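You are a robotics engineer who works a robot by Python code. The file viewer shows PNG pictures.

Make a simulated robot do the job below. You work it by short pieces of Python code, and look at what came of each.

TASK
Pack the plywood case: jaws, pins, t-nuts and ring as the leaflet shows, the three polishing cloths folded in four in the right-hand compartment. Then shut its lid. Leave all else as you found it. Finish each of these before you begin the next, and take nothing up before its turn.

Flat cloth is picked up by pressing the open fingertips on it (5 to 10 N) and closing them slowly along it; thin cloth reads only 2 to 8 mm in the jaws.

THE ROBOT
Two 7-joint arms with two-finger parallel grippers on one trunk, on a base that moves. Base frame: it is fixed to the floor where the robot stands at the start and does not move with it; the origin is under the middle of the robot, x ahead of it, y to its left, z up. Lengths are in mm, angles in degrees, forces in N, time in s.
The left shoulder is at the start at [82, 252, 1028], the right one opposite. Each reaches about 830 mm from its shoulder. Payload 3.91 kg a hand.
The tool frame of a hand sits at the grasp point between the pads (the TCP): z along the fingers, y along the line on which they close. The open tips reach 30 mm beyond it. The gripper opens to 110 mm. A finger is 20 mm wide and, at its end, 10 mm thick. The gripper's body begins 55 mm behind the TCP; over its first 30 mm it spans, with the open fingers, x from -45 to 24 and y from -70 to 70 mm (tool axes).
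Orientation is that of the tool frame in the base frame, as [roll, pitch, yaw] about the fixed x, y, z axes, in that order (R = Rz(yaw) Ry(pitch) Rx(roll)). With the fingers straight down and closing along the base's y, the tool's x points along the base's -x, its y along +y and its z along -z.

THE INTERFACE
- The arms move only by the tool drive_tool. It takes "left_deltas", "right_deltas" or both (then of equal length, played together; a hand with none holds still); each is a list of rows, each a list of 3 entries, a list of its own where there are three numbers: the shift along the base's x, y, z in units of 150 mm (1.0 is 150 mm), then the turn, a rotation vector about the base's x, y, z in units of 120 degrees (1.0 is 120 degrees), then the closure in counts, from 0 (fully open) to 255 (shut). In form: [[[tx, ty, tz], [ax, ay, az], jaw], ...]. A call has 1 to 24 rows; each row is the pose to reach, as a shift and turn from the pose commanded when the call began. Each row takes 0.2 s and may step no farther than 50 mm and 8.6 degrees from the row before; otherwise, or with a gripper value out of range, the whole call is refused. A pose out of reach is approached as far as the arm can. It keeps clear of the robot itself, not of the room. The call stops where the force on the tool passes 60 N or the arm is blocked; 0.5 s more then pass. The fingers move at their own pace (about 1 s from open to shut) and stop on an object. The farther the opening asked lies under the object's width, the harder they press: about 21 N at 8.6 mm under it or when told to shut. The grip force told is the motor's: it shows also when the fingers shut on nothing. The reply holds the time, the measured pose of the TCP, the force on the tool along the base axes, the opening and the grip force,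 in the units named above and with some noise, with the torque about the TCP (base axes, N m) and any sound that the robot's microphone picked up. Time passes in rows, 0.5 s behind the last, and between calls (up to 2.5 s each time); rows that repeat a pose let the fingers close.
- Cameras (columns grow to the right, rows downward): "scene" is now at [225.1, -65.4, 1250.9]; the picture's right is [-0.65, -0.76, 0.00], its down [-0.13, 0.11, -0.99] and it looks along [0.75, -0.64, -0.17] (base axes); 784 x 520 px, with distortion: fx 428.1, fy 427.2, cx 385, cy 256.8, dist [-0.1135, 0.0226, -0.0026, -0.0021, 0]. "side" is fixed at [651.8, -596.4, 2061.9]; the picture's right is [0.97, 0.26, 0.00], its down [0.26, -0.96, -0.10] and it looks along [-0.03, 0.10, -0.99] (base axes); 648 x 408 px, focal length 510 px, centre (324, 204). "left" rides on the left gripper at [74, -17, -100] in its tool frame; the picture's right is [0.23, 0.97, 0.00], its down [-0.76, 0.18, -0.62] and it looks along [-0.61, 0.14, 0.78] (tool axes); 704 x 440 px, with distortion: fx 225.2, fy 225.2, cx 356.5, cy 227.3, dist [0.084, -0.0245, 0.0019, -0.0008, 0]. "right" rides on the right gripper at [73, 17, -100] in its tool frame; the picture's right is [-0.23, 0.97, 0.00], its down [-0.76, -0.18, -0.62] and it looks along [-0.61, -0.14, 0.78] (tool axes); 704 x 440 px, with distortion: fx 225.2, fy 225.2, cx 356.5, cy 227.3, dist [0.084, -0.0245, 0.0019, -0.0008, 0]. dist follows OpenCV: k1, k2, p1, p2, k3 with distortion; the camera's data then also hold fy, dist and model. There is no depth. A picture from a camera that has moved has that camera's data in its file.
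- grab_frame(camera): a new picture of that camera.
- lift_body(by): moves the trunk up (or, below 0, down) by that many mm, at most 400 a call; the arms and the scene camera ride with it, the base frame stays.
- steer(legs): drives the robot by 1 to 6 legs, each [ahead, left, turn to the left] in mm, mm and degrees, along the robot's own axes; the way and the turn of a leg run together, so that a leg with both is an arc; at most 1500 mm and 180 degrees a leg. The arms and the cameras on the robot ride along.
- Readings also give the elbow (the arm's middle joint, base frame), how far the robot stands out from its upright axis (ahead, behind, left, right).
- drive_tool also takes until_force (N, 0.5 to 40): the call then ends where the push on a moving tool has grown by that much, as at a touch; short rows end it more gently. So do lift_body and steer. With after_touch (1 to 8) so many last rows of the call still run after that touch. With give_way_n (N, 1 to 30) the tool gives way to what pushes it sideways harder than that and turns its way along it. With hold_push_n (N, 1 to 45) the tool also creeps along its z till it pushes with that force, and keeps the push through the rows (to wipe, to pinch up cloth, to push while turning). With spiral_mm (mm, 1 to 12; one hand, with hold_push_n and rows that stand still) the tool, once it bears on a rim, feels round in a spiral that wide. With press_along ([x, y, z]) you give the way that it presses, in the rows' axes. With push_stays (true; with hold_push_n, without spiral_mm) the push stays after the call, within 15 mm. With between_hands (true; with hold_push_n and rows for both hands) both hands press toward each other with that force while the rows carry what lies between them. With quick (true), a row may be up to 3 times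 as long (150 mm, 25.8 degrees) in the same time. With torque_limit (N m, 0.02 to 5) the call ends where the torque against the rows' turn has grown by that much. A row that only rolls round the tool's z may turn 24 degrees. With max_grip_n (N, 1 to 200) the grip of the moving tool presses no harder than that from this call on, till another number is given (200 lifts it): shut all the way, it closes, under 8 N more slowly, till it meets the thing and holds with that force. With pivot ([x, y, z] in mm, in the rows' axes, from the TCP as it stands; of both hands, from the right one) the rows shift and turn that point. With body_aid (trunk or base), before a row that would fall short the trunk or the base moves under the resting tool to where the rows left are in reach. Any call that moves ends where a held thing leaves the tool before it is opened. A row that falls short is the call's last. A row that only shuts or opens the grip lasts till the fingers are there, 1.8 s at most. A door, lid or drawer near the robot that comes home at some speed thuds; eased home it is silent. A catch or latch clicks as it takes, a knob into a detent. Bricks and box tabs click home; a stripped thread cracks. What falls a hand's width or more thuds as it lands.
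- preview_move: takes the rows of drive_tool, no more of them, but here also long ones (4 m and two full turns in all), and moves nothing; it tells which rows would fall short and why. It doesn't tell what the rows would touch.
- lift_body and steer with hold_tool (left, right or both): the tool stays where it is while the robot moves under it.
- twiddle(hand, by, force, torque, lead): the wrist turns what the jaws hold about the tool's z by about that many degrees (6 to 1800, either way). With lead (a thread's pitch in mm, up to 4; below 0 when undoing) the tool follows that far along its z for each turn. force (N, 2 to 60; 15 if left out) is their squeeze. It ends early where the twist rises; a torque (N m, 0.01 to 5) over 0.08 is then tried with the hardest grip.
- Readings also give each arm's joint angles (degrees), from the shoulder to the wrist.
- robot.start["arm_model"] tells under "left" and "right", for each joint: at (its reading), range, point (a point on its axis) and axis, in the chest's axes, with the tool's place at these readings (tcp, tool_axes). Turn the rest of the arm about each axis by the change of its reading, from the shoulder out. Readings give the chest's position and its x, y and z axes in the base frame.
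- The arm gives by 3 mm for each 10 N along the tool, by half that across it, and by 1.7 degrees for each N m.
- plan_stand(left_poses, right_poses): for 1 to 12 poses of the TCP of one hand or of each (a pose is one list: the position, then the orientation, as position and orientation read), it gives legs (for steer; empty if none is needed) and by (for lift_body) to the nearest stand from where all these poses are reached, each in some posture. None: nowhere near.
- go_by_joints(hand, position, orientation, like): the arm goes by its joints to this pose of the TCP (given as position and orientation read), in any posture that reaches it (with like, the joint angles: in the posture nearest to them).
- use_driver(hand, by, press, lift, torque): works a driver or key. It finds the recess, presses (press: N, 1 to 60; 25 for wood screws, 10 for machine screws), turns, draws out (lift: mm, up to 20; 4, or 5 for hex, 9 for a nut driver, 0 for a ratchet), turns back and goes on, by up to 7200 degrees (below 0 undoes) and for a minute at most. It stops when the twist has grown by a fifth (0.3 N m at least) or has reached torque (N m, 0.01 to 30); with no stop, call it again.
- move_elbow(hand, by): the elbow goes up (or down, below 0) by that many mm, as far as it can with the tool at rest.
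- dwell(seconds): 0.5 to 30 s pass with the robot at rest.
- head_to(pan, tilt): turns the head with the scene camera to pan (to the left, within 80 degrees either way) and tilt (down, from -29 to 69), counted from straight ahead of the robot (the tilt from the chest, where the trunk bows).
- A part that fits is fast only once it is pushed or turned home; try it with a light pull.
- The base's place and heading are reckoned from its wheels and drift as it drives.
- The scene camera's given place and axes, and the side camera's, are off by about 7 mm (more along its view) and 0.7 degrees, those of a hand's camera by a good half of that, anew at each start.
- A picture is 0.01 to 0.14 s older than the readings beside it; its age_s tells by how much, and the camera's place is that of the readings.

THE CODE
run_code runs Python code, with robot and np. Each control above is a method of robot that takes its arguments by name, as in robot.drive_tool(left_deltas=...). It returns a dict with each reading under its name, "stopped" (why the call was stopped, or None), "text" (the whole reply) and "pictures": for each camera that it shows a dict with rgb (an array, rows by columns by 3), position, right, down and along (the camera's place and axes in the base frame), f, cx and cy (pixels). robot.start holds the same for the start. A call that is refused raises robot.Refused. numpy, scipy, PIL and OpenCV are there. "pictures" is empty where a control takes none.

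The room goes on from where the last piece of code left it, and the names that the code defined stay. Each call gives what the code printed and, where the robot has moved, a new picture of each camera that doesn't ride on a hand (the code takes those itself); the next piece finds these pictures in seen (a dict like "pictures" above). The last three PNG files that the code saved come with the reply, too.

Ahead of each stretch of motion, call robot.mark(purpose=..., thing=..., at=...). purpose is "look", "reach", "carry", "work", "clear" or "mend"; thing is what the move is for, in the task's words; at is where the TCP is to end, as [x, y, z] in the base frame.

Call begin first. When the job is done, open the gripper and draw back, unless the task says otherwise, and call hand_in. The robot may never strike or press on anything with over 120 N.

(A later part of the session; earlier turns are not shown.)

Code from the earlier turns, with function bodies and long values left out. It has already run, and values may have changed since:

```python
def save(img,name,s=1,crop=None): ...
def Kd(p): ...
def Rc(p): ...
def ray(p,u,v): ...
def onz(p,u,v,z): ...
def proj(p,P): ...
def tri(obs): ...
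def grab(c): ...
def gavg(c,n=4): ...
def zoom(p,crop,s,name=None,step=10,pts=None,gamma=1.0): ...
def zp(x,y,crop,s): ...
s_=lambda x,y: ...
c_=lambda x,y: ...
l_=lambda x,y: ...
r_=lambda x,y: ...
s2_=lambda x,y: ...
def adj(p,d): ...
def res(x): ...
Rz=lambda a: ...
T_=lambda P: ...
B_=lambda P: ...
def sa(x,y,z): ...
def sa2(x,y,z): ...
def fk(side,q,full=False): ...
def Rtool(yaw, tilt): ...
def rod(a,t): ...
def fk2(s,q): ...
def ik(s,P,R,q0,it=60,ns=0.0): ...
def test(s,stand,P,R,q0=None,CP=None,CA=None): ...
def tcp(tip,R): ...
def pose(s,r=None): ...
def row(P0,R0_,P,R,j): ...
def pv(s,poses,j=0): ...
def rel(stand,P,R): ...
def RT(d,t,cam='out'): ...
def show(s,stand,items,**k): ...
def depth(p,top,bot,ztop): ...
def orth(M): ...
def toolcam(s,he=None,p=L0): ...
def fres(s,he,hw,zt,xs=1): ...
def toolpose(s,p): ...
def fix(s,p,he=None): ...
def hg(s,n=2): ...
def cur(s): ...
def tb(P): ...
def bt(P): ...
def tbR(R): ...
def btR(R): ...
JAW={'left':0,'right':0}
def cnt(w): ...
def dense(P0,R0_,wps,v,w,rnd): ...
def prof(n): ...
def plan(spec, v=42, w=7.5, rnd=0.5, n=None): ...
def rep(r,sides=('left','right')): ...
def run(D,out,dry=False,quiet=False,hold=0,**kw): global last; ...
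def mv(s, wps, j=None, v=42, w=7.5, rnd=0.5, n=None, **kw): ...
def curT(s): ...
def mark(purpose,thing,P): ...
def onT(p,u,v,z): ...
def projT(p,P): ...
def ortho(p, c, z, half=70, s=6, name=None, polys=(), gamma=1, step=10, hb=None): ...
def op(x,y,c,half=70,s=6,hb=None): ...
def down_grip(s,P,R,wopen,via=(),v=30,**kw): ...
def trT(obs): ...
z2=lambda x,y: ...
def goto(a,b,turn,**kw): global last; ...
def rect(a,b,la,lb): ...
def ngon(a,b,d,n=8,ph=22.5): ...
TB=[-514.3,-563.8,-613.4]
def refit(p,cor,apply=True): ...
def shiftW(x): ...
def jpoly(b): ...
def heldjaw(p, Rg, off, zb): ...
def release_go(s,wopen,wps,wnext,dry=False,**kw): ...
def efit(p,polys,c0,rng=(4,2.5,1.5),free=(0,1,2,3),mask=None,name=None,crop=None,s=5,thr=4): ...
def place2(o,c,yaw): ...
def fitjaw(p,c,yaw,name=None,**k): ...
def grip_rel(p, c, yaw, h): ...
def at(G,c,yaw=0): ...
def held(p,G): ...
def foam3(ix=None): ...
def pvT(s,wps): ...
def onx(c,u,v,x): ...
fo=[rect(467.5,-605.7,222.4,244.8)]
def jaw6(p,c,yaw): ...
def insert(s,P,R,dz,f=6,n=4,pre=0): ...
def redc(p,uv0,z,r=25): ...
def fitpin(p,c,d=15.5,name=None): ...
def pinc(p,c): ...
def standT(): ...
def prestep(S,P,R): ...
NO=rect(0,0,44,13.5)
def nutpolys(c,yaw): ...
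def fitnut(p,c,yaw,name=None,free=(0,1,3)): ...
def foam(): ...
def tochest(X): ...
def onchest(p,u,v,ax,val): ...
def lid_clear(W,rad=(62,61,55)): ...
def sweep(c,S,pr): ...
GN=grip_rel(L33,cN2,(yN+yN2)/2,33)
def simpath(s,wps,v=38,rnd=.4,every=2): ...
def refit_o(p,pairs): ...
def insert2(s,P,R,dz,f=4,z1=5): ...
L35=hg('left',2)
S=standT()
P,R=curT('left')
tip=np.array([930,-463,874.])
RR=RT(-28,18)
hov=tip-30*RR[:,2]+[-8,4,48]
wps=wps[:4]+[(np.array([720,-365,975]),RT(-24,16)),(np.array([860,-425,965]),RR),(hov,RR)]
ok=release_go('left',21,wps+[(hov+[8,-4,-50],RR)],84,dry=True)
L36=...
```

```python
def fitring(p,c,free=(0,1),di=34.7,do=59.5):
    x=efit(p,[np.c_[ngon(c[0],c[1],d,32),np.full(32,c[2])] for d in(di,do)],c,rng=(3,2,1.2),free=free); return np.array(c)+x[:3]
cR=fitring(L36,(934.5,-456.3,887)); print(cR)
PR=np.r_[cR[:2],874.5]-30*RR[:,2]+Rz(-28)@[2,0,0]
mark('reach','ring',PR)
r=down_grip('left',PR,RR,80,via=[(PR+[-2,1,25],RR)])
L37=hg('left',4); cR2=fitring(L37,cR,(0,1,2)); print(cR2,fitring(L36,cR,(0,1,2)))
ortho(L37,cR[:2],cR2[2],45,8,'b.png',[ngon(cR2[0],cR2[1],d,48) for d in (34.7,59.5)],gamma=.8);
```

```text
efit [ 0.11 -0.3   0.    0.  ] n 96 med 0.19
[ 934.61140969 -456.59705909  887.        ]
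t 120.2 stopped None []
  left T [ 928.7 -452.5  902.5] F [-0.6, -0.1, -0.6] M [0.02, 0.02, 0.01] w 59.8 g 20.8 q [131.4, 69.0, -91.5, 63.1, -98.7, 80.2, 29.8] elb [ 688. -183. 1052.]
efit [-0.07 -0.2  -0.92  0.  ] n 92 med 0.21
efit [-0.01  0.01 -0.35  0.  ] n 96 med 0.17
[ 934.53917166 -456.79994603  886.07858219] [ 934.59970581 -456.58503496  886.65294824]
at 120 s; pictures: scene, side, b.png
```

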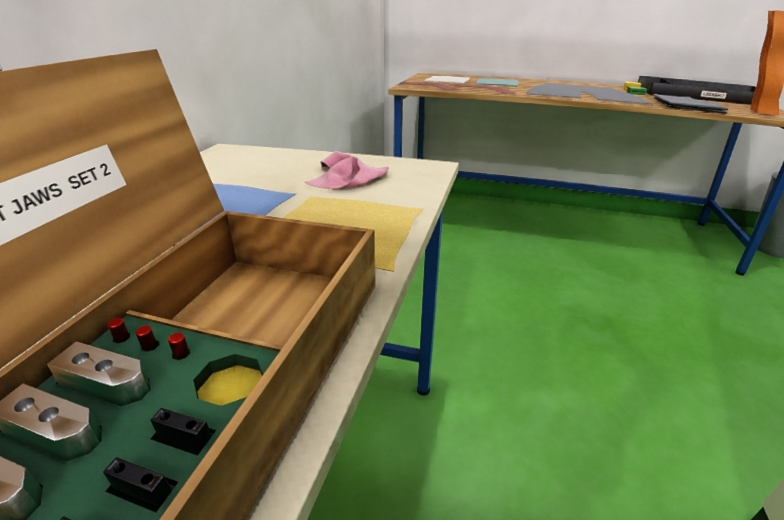

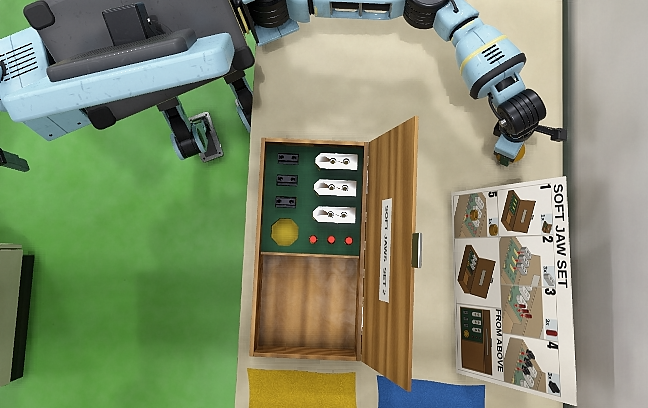

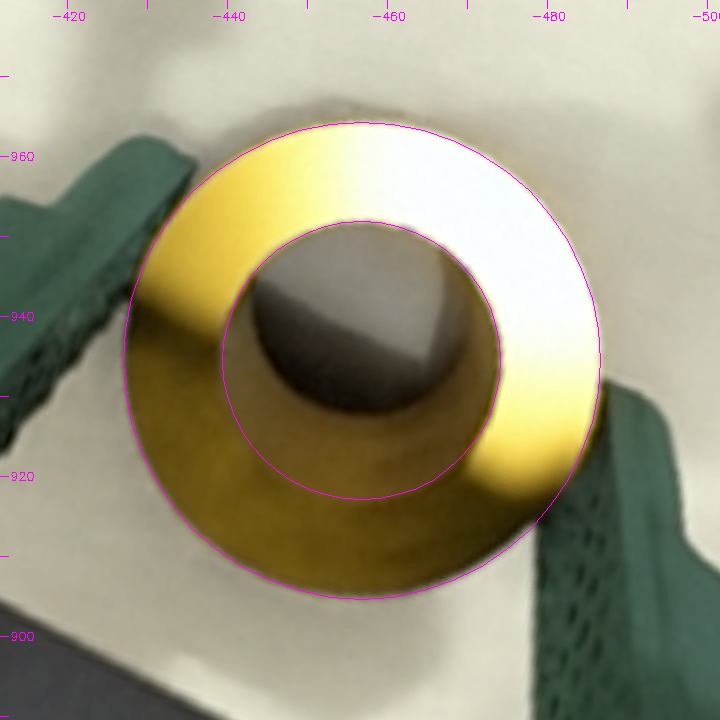

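```python
GR=grip_rel(L37,cR2,0,35); print(GR[0])
tg=np.array([407.8,-681.7,912])
wps=[at(GR,(925,-450,875)),at(GR,(860,-415,900)),at(GR,(720,-362,915),4),at(GR,(570,-368,945),10),at(GR,(480,-428,970),12),at(GR,(425,-520,971),6),at(GR,(408,-650,962),-3),at(GR,tg+[0,3,34],-5),at(GR,tg+[0,0,12],-5)]
simpath('left',wps,v=33,every=4)
mark('carry','ring',at(GR,tg-[0,0,15],-5)[0])
if 'every row' in mv('left',wps+[at(GR,tg-[0,0,16],-5)],v=33,rnd=.4,dry=True)['text']:
    r=mv('left',wps,v=35,rnd=.4)
    L38=hg('left',4); h=held(L38,GR); print(h,fitring(L38,h[0]+[0,0,35],free=(0,1,2)))
    save(ortho(L38,(425,-660),912,70,7,None,foam()+fo,gamma=.6,hb=85),'a.png')
```

```text
[-6.16881542  3.26809086 52.15700375]
0 [ 926. -452.  909.] 0 [ 129.   69.  -86.   64. -101.   83.   30.] elb [ 688. -182. 1047.] cam [ 969. -455. 1027.] [230, 159, 183]
4 [ 834. -405.  954.] 0 [ 123.   83.  -72.   94. -102.   95.   45.] elb [ 678. -102. 1042.] cam [ 877. -407. 1072.] [283, 103, 109]
8 [ 711. -361.  968.] 0 [110.  93. -55. 123. -94. 101.  67.] elb [ 657.  -45. 1050.] cam [ 754. -361. 1086.] [310, 77, 81]
12 [ 582. -365.  993.] 0 [128.  82. -60. 140. -81. 115. 101.] elb [ 678. -105. 1054.] cam [ 625. -361. 1111.] [283, 119, 80]
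16 [ 474. -429. 1021.] 0 [152.  55. -81. 138. -69. 110. 130.] elb [ 667. -240. 1140.] cam [ 517. -423. 1139.] [174, 124, 132]
20 [ 415. -544. 1021.] 0 [152.  34. -89. 120. -76. 103. 124.] elb [ 614. -344. 1173.] cam [ 458. -544. 1139.] [75, 70, 179]
24 [ 402. -669.  998.] 0 [147.  20. -94.  96. -86.  97. 105.] elb [ 565. -414. 1156.] cam [ 445. -675. 1116.] [41, 42, 184]
26 [ 402. -678.  976.] 0 [144.  20. -95.  95. -88.  95. 105.] elb [ 565. -421. 1144.] cam [ 444. -685. 1094.] [35, 36, 178]
28 rows: every row is in reach
t 121.6 stopped stopped in row 5 (left hand): the held thing left the tool; the commanded pose is now the measured one []
  left T [ 849.1 -410.2  951.6] F [0.0, 0.3, -0.9] M [-0.04, -0.04, 0.0] w 0.0 g 14.7 q [136.6, 81.8, -87.3, 90.6, -100.7, 91.5, 42.8] elb [ 679. -108. 1052.]
efit [-0.45  0.26  2.56  0.  ] n 6 med 0.08
(array([ 855.37226689, -414.7009183 ,  900.18663636]), array([-0.12725167, -0.46458716,  0.11781689])) [ 854.92717677 -414.4406093   937.74967324]
at 122 s; pictures: scene, side, a.png
```

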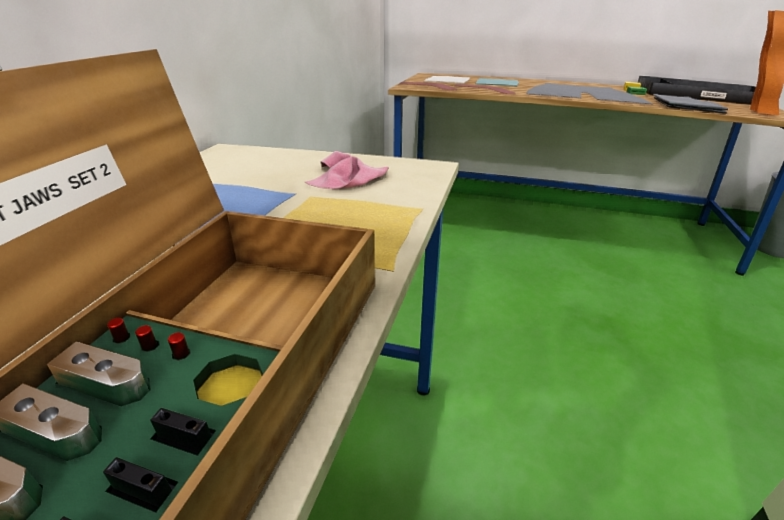

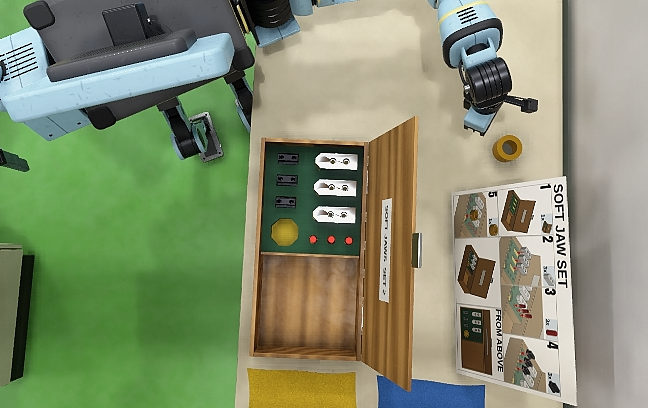

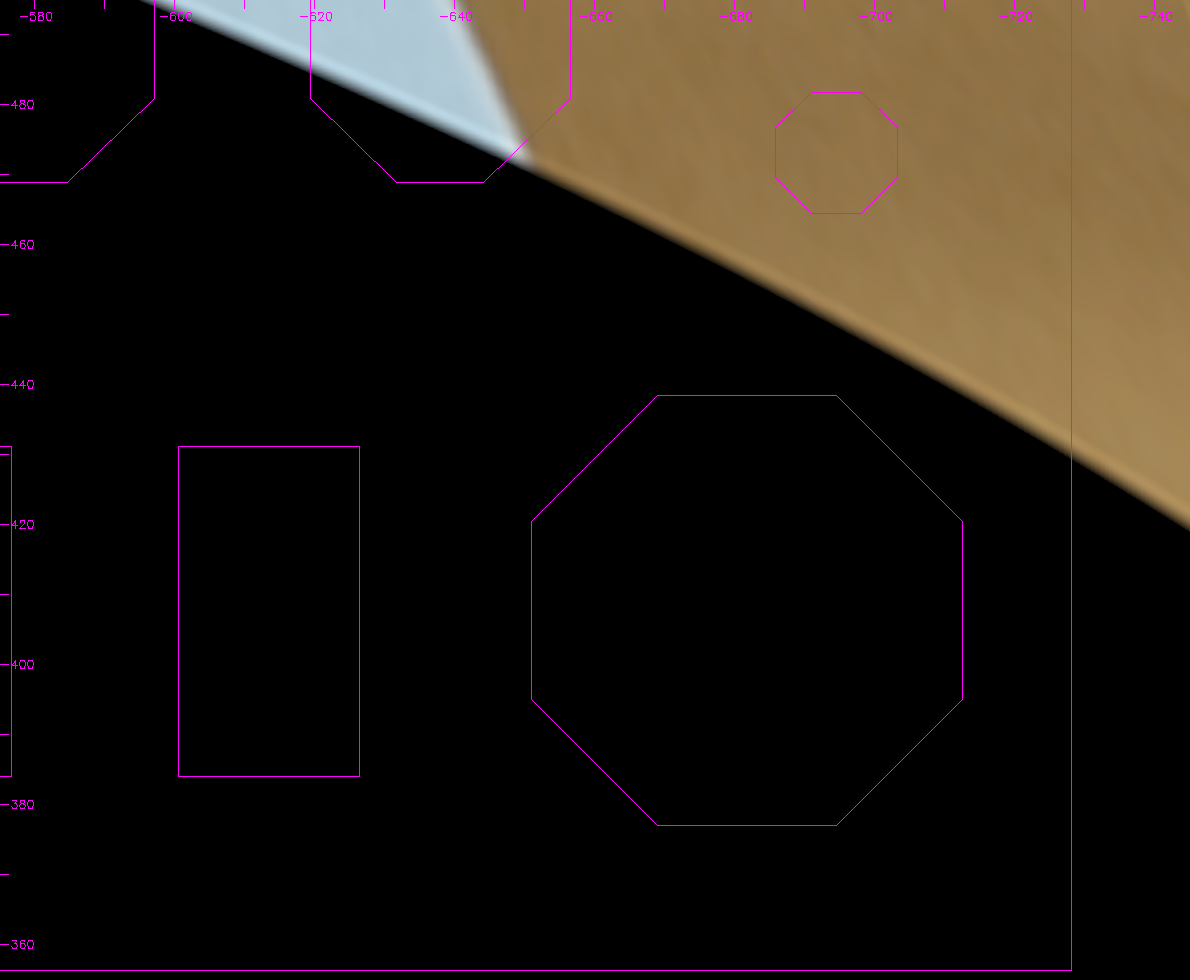

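```python
RR=RT(-28,11); tip=np.array([927,-452,869.]); hov=tip-30*RR[:,2]+[-5,3,42]
mark('mend','ring',hov)
if pvT('left',[(hov,RR),(hov+[5,-3,-43],RR)]):
    r=mv('left',[(hov,RR)],cnt(82),v=25)
    L39=hg('left',4); save(L39['rgb'],'a.png',1.5); ortho(L39,(927,-452),886,50,8,'b.png',gamma=.8)
```

```text
every row is in reach
t 123.1 stopped None []
  left T [ 916.2 -444.7  939.5] F [0.1, 0.2, -0.8] M [-0.04, -0.01, -0.01] w 82.1 g 0.0 q [134.0, 66.1, -87.2, 57.8, -97.8, 92.1, 26.3] elb [ 687. -198. 1063.]
at 123 s; pictures: scene, side, a.png, b.png
```

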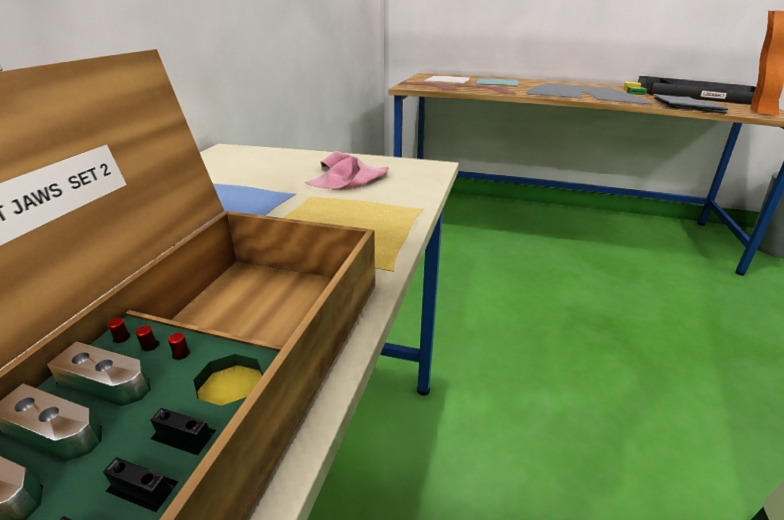

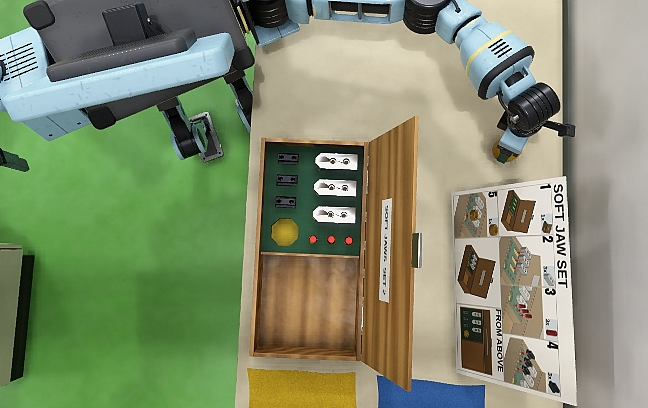

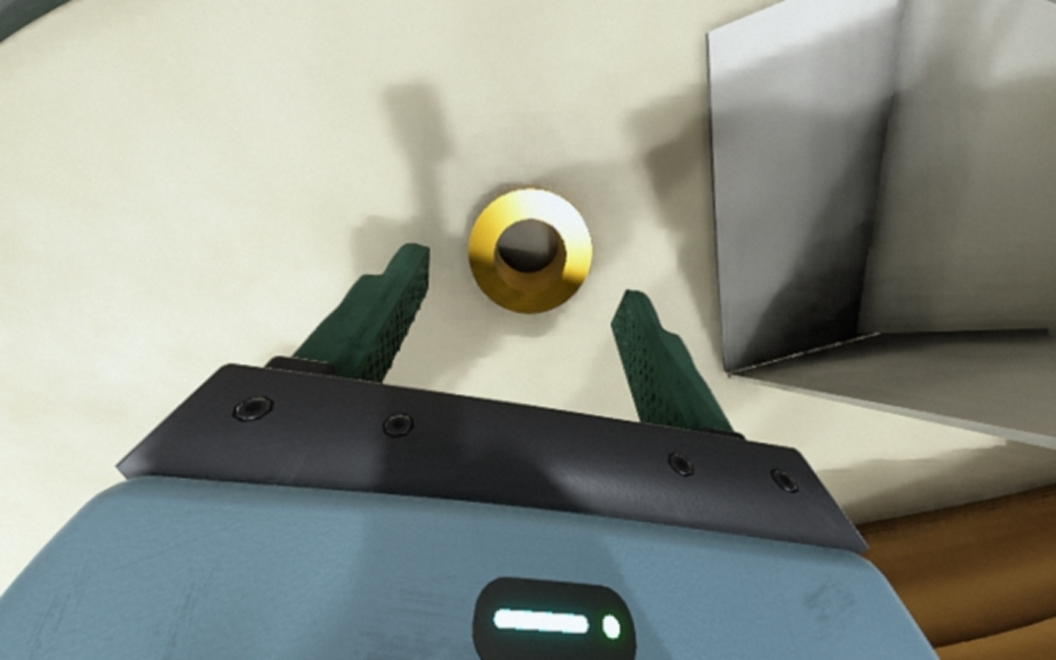

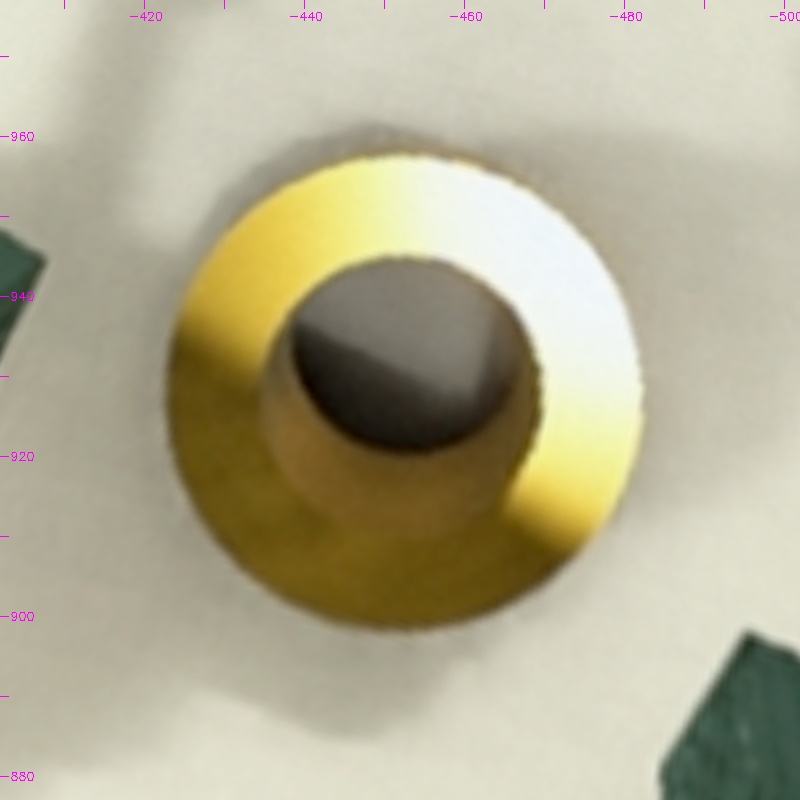

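```python
cR=fitring(L39,(928,-452.5,886.3))
PR=np.r_[cR[:2],868.5]-30*RR[:,2]+Rz(-28)@[1.5,0,0]
mark('mend','ring',PR)
r=down_grip('left',PR,RR,78,via=[(PR+[-1,1,22],RR)],hold=2)
L40=hg('left',4); cR2=fitring(L40,cR,(0,1,2)); GR=grip_rel(L40,cR2,0,35); print(cR2,GR[0])
mark('carry','ring',at(GR,tg-[0,0,15],-5)[0])
D={'left':cur('left')}; P0,R0_=D['left']
r=run(D,{'left':[(P0+[0,0,h],R0_,255) for h in (1,4,10,18)]})
L41=hg('left',4); h=held(L41,GR); print(h,fitring(L41,h[0]+[0,0,35],free=(0,1,2)))
save(np.hstack([zoom(q,(270,110,440,260),4,gamma=.8) for q in (L40,L41)]),'b.png')
```

```text
efit [-0.31  0.19  0.    0.  ] n 93 med 0.2
t 125.4 stopped None []
  left T [ 924.5 -449.1  897.5] F [0.7, 0.1, 1.8] M [-0.01, 0.03, -0.01] w 59.8 g 20.9 q [128.8, 65.5, -87.4, 55.8, -97.0, 86.7, 25.5] elb [ 687. -203. 1049.]
efit [-0.08  0.22 -0.57  0.  ] n 91 med 0.3
[ 927.61580519 -452.09325476  885.73269838] [-3.33539192  1.7629815  47.31282246]
t 126.6 stopped None []
  left T [ 925.4 -449.5  915. ] F [0.0, 0.3, -5.8] M [-0.03, 0.01, 0.0] w 59.8 g 21.0 q [130.7, 64.8, -86.7, 54.6, -97.7, 89.0, 24.8] elb [ 687. -207. 1055.]
efit [ 0.07  0.01 -0.09  0.  ] n 92 med 0.29
(array([ 928.40718843, -452.72487809,  868.22390653]), array([0.02570607, 0.09717525, 0.02496305])) [ 928.48066837 -452.71096272  903.1377345 ]
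at 127 s; pictures: scene, side, b.png
```

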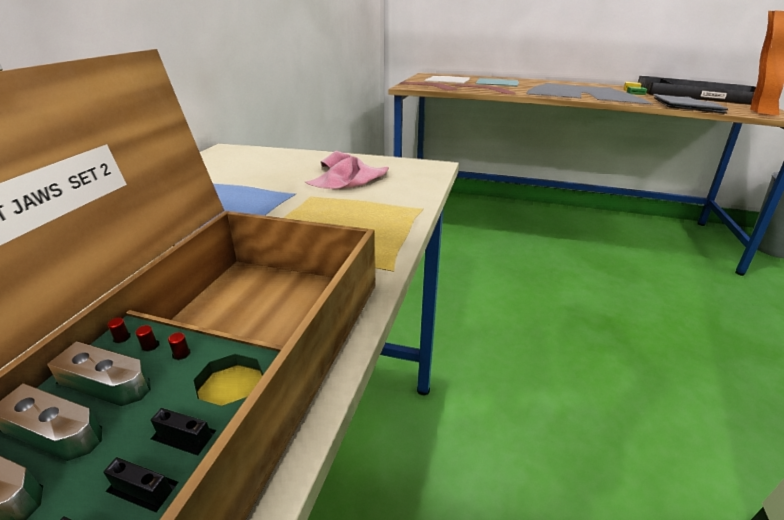

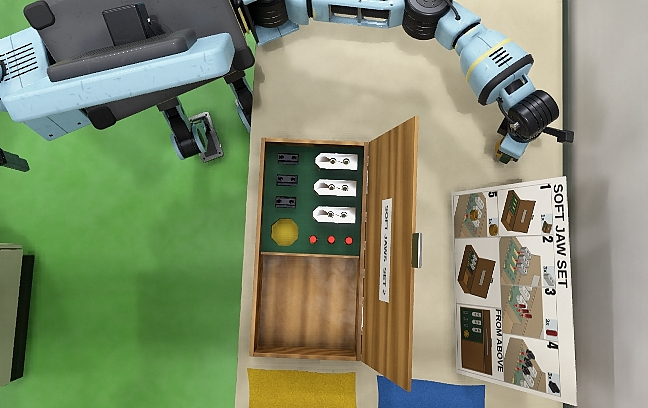

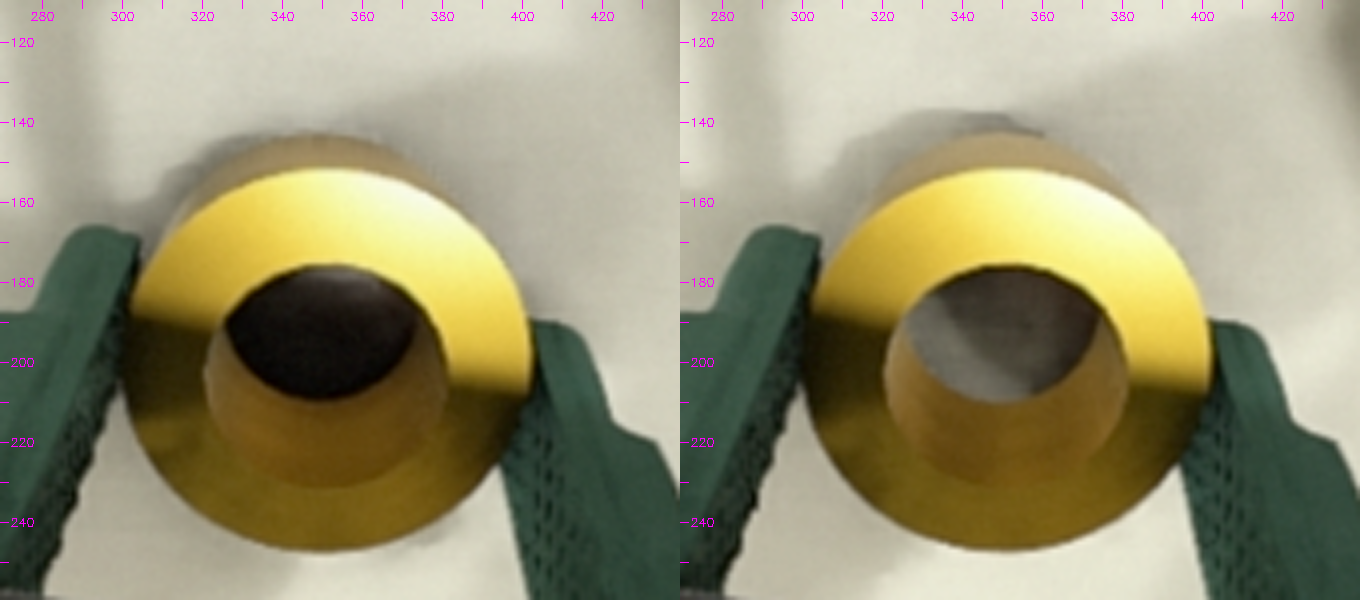

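```python
wps=[at(GR,(860,-415,895)),at(GR,(720,-364,912),4),at(GR,(570,-372,943),10),at(GR,(480,-430,967),12),at(GR,(425,-520,968),8),at(GR,(408,-650,958),0),at(GR,tg+[0,3,32],-2),at(GR,tg+[0,0,10],-2)]
simpath('left',wps,v=36,every=4)
if 'every row' in mv('left',wps+[at(GR,tg-[0,0,16],-2)],v=36,rnd=.4,dry=True)['text']:
    r=mv('left',wps,v=37,rnd=.4)
    L42=hg('left',4); h=held(L42,GR); print(h,fitring(L42,h[0]+[0,0,35],free=(0,1,2)))
    save(ortho(L42,(425,-660),912,70,7,None,foam()+fo,gamma=.6,hb=85),'a.png')
```

```text
0 [ 919. -448.  918.] 0 [130.  66. -85.  57. -99.  90.  26.] elb [ 688. -201. 1053.] cam [ 974. -457. 1030.] [215, 156, 190]
4 [ 810. -396.  948.] 0 [125.  83. -73.  95. -97. 100.  47.] elb [ 678. -103. 1043.] cam [ 865. -405. 1061.] [283, 97, 103]
8 [ 679. -365.  967.] 0 [114.  90. -56. 124. -88. 106.  74.] elb [ 665.  -62. 1046.] cam [ 734. -369. 1080.] [303, 64, 67]
12 [ 547. -384.  996.] 0 [135.  75. -67. 138. -73. 114. 111.] elb [ 685. -145. 1066.] cam [ 602. -383. 1108.] [258, 114, 79]
16 [ 448. -475. 1015.] 0 [150.  48. -84. 129. -69. 105. 128.] elb [ 656. -280. 1144.] cam [ 504. -475. 1127.] [133, 92, 139]
20 [ 410. -605. 1009.] 0 [148.  29. -91. 106. -77.  99. 115.] elb [ 598. -377. 1159.] cam [ 465. -612. 1121.] [49, 46, 173]
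24 [ 405. -680.  969.] 0 [143.  20. -94.  91. -83.  95. 104.] elb [ 567. -422. 1136.] cam [ 459. -691. 1082.] [31, 32, 168]
25 rows: every row is in reach
t 131.9 stopped None []
  left T [ 404.4 -678.9  968.4] F [0.2, 0.2, -5.6] M [-0.03, 0.03, 0.0] w 59.8 g 20.7 q [140.8, 19.9, -91.4, 91.3, -85.1, 97.1, 104.2] elb [ 569. -425. 1125.]
efit [ 0.   -0.2   0.66  0.  ] n 92 med 0.2
(array([ 407.70384091, -681.30927267,  921.94935683]), array([ 0.32383946, -0.26429015, -1.92432131])) [ 407.7082497  -681.51161452  957.60553928]
at 132 s; pictures: scene, side, a.png
```

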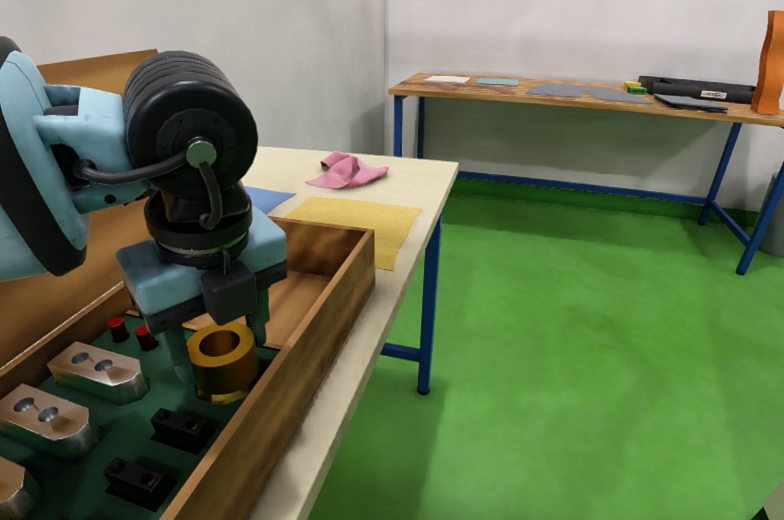

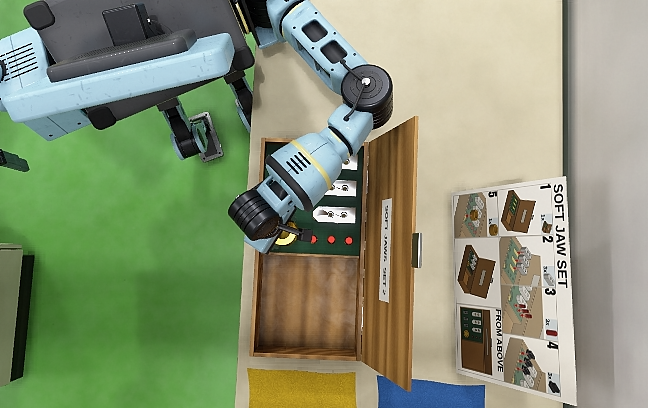

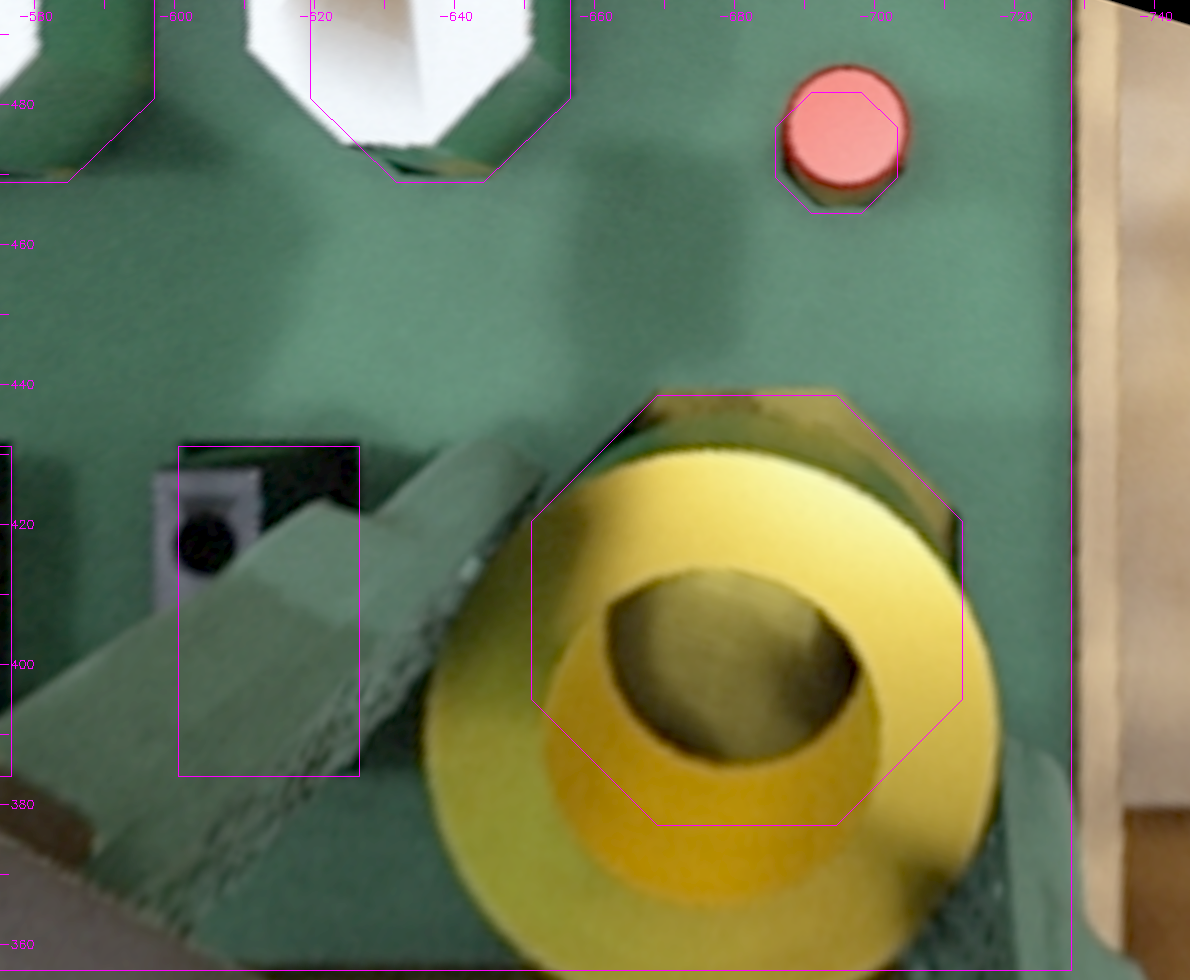

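```python
P,R=at(GR,(408.6,-681.9,912),-2)
r=insert2('left',P,R,17,7)
L43=hg('left',2); h=held(L43,GR); print(h,fitring(L43,h[0]+[0,0,35],free=(0,1,2)))
save(ortho(L43,(425,-660),912,70,6,None,foam()+fo,gamma=.6,hb=85),'a.png')
```

```text
t 133.5 stopped None []
  left T [ 405.9 -679.   943.7] F [0.8, 0.3, 1.1] M [0.19, -0.04, -0.01] w 59.8 g 20.6 q [138.6, 20.7, -92.4, 93.0, -87.3, 94.8, 105.1] elb [ 574. -425. 1112.]
sank 14.9 [ 0.2 -0.1]
efit [0.14 0.01 0.69 0.  ] n 93 med 0.19
(array([ 408.79939558, -682.11274241,  897.08468402]), array([-0.14828039, -0.02884053, -1.94857984])) [ 408.93798128 -682.09956698  932.77518905]
at 134 s; pictures: scene, side, a.png
```

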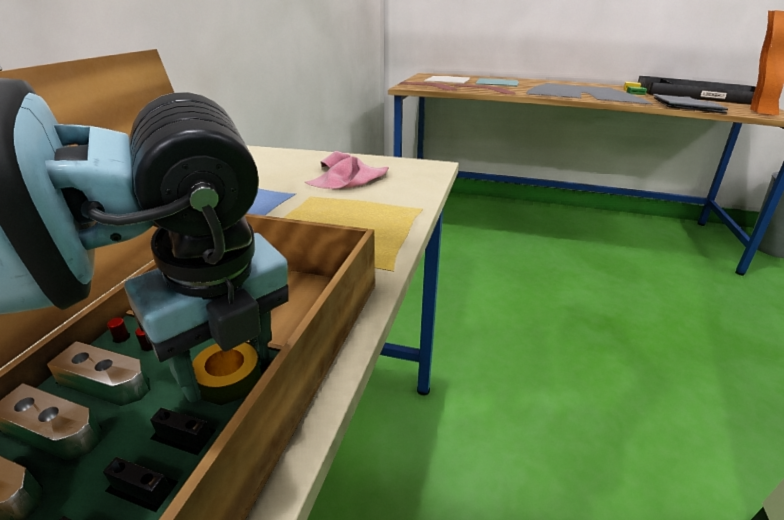

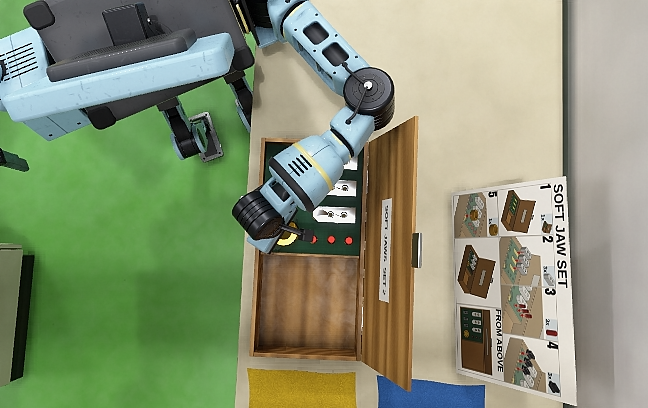

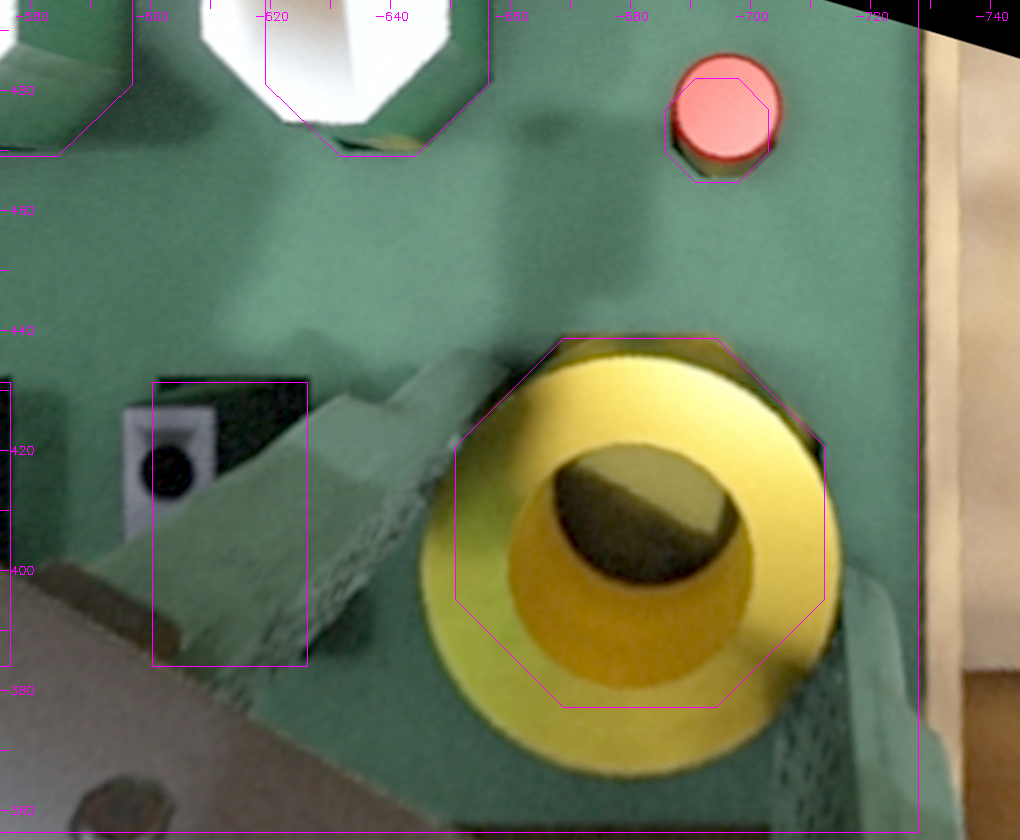

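```python
S4=(-10,-1125,0)
RL=RT(-90,15); Pe=np.array([385,-1020,1010.])
pre=prestep(S4,Pe,RL); pr=rel(S4,Pe,RL)[0]; print(pre[0],pr)
show('left',S4,[('near',(345,-1015,860),-90,15,'out'),('far',(575,-1015,860),-90,15,'out'),('mid',(460,-1015,990),-90,15,'out')])
sweep(np.array(standT()),S4,[pr,(79,175,0),(36,-500,0),(-320,-150,0),(330,420,0)])
P,R=curT('left')
wps=[(P+[-2,2,48],R),(np.array([395,-610,1008]),RT(-60,13)),pre]
release_go('left',65,wps,44,dry=True);
```

```text
[ 362.33193235 -530.60919078 1010.        ] [ 395.  105. 1010.]
stand left (-10, -1125, 0)
  near   err   0.0 marg    6 [123.  46. -82. 138. -85.  81.   2.] elb [ 325. -654. 1029.] wr [ 345. -961. 1063.] rel [355. 110.]
  far    err   0.0 marg   33 [126.  31. -86.  85. -80.  82. -36.] elb [ 373. -728. 1038.] wr [ 575. -961. 1063.] rel [585. 110.]
  mid    err   0.0 marg   24 [138.  38. -78. 107. -69.  91. -17.] elb [ 342. -690. 1101.] wr [ 460. -961. 1193.] rel [470. 110.]
[  93. -223.] [array([ 362., -531.]), array([ 285., -216.]), array([-339., -478.]), array([-184.,   -3.]), array([ 616., -332.])]
[  -8. -385.] [array([ 322., -626.]), array([ 177., -336.]), array([-374., -728.]), array([-326., -231.]), array([ 526., -376.])]
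[ -71. -565.] [array([ 304., -727.]), array([  99., -477.]), array([-352., -981.]), array([-415., -485.]), array([ 448., -439.])]
[ -93. -755.] [array([ 309., -830.]), array([  54., -631.]), array([ -275., -1222.]), array([-446., -753.]), array([ 386., -517.])]
[ -72. -945.] [array([ 336., -929.]), array([  44., -791.]), array([ -147., -1440.]), array([ -417., -1020.]), array([ 342., -608.])]
[  -10. -1125.] [array([  385., -1020.]), array([  69., -950.]), array([   26., -1625.]), array([ -330., -1275.]), array([ 320., -705.])]
22 rows: every row is in reach
at 134 s; pictures: scene, side
```

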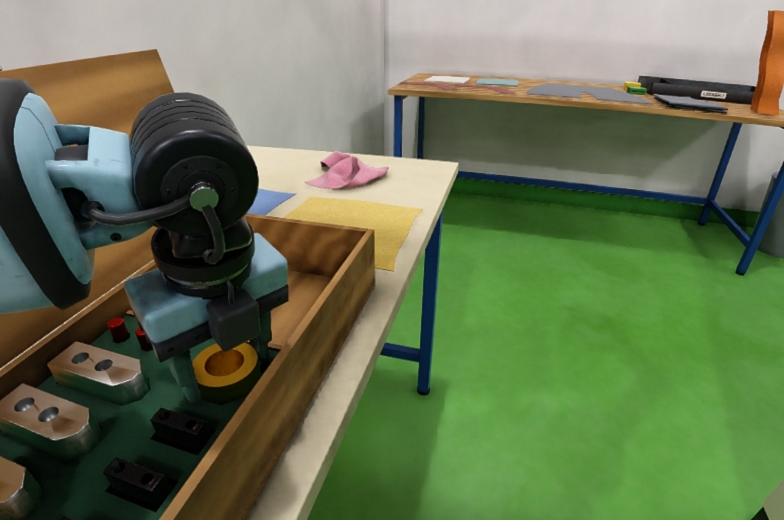

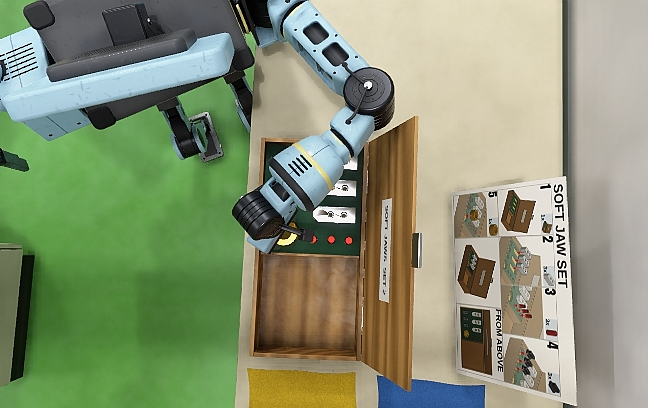

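```python
RL=RT(-90,5); Pe=np.array([385,-1030,1010.]); pre=prestep(S4,Pe,RL)
wps=[(P+[-2,2,48],R),(np.array([395,-615,1008]),RT(-65,9)),pre]
if 'every row' in release_go('left',65,wps,44,dry=True)['text']:
    mark('clear','ring',pre[0]); r=release_go('left',65,wps,44)
    L44=hg('left',3); save(L44['rgb'],'a.png',2)
    Cx=gavg('scene',4); zoom(Cx,(190,130,470,290),5,'b.png')
```

```text
22 rows: every row is in reach
t 139.2 stopped None []
  left T [ 353.3 -533.8 1007.3] F [0.0, 0.0, -0.6] M [-0.01, 0.0, 0.01] w 43.8 g 0.1 q [134.8, 31.9, -71.0, 118.7, -69.4, 101.9, 1.3] elb [ 620. -378. 1098.]
at 139 s; pictures: scene, side, a.png, b.png
```

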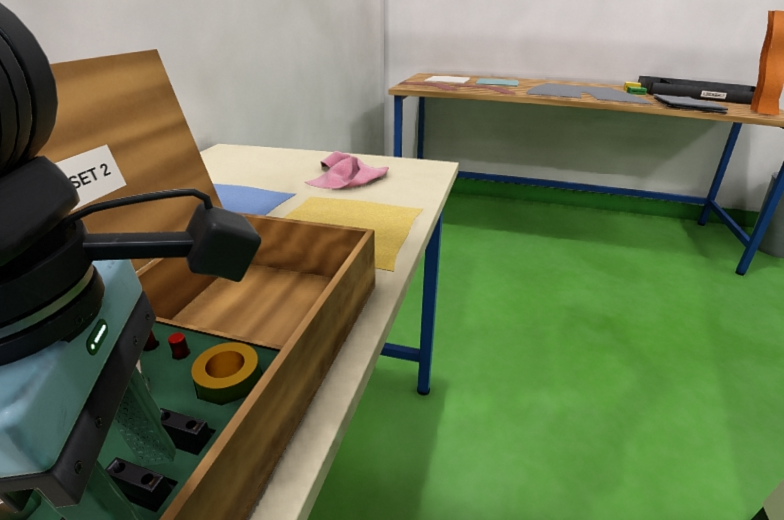

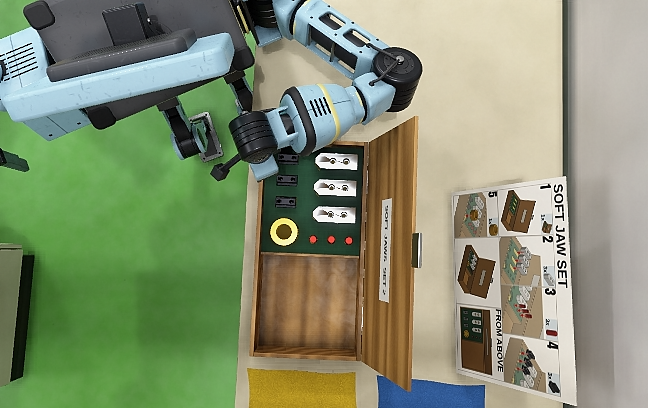

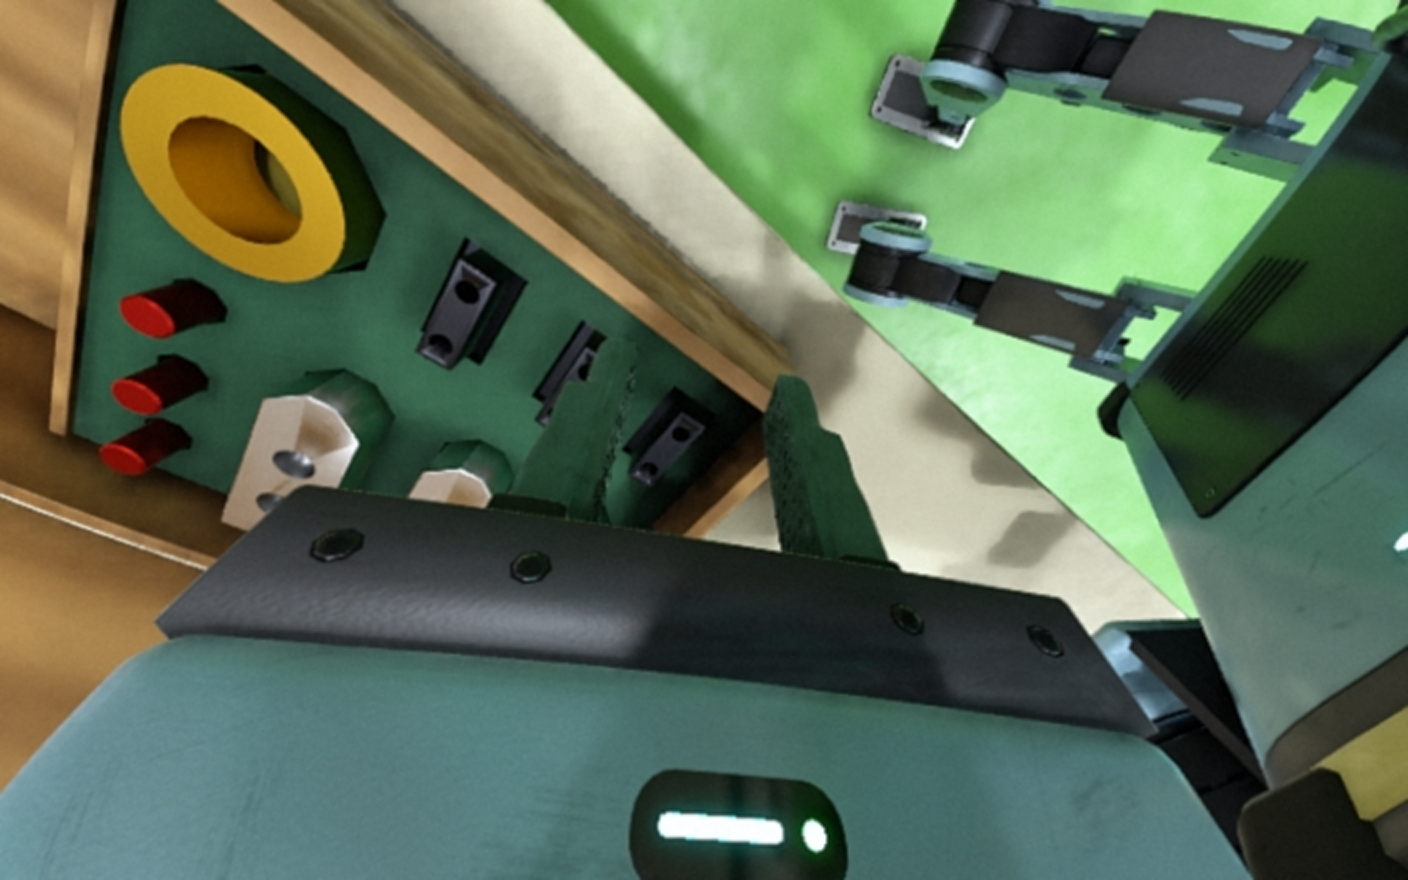

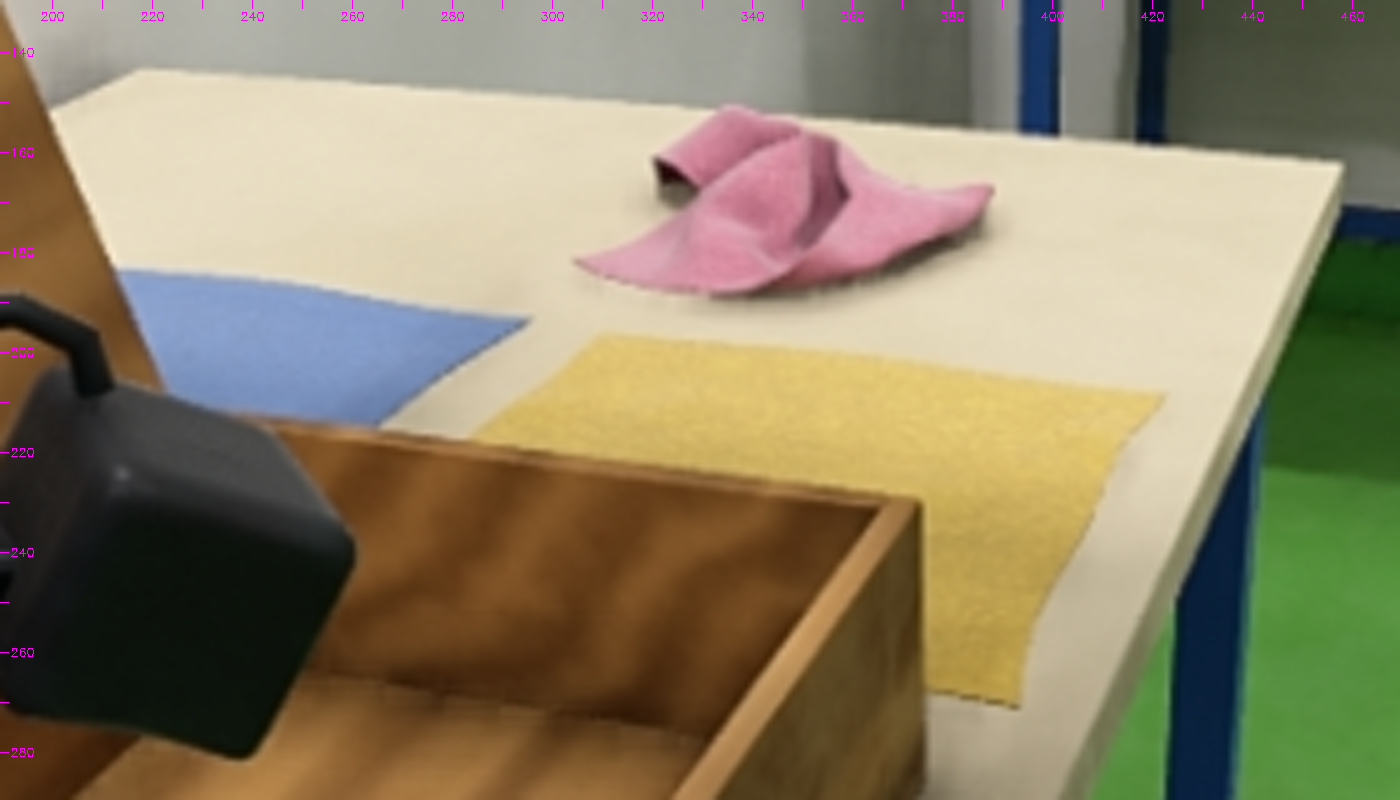

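```python
mark('reach','polishing cloth',Pe)
r=goto(*S4); rep(r)
mark('look','polishing cloth',Pe)
last=robot.head_to(pan=-12,tilt=48); print(last['stopped'],last['head pan, tilt'])
L45=hg('left',3); save(L45['rgb'],'a.png',2)
```

```text
leg [ 409. -864.] 63.6 stand [   14. -1091.     5.] 1.1 None [460.0, 320.0, 470.0, 520.0] [337.9, -1041.5, 1040.1]
t 147.1 stopped None [('cut short', 'leg 1')]
  left T [ 406.7 -986.1 1007.2] F [-0.3, -0.1, -0.9] M [0.0, -0.04, 0.01] w 43.8 g 0.1 q [134.8, 31.9, -71.0, 118.7, -69.4, 101.9, 1.4] elb [ 380. -679. 1098.]
  right T [  308.9 -1404.9  1247.4] F [-0.1, -0.9, 0.2] M [0.13, -0.02, 0.0] w 110.0 g 0.0 q [49.5, 143.2, 25.6, 100.1, -25.9, 110.3, -151.4] elb [   60. -1530.  1306.]
None [-12.0, 48.1]
at 148 s; pictures: scene, side, a.png
```

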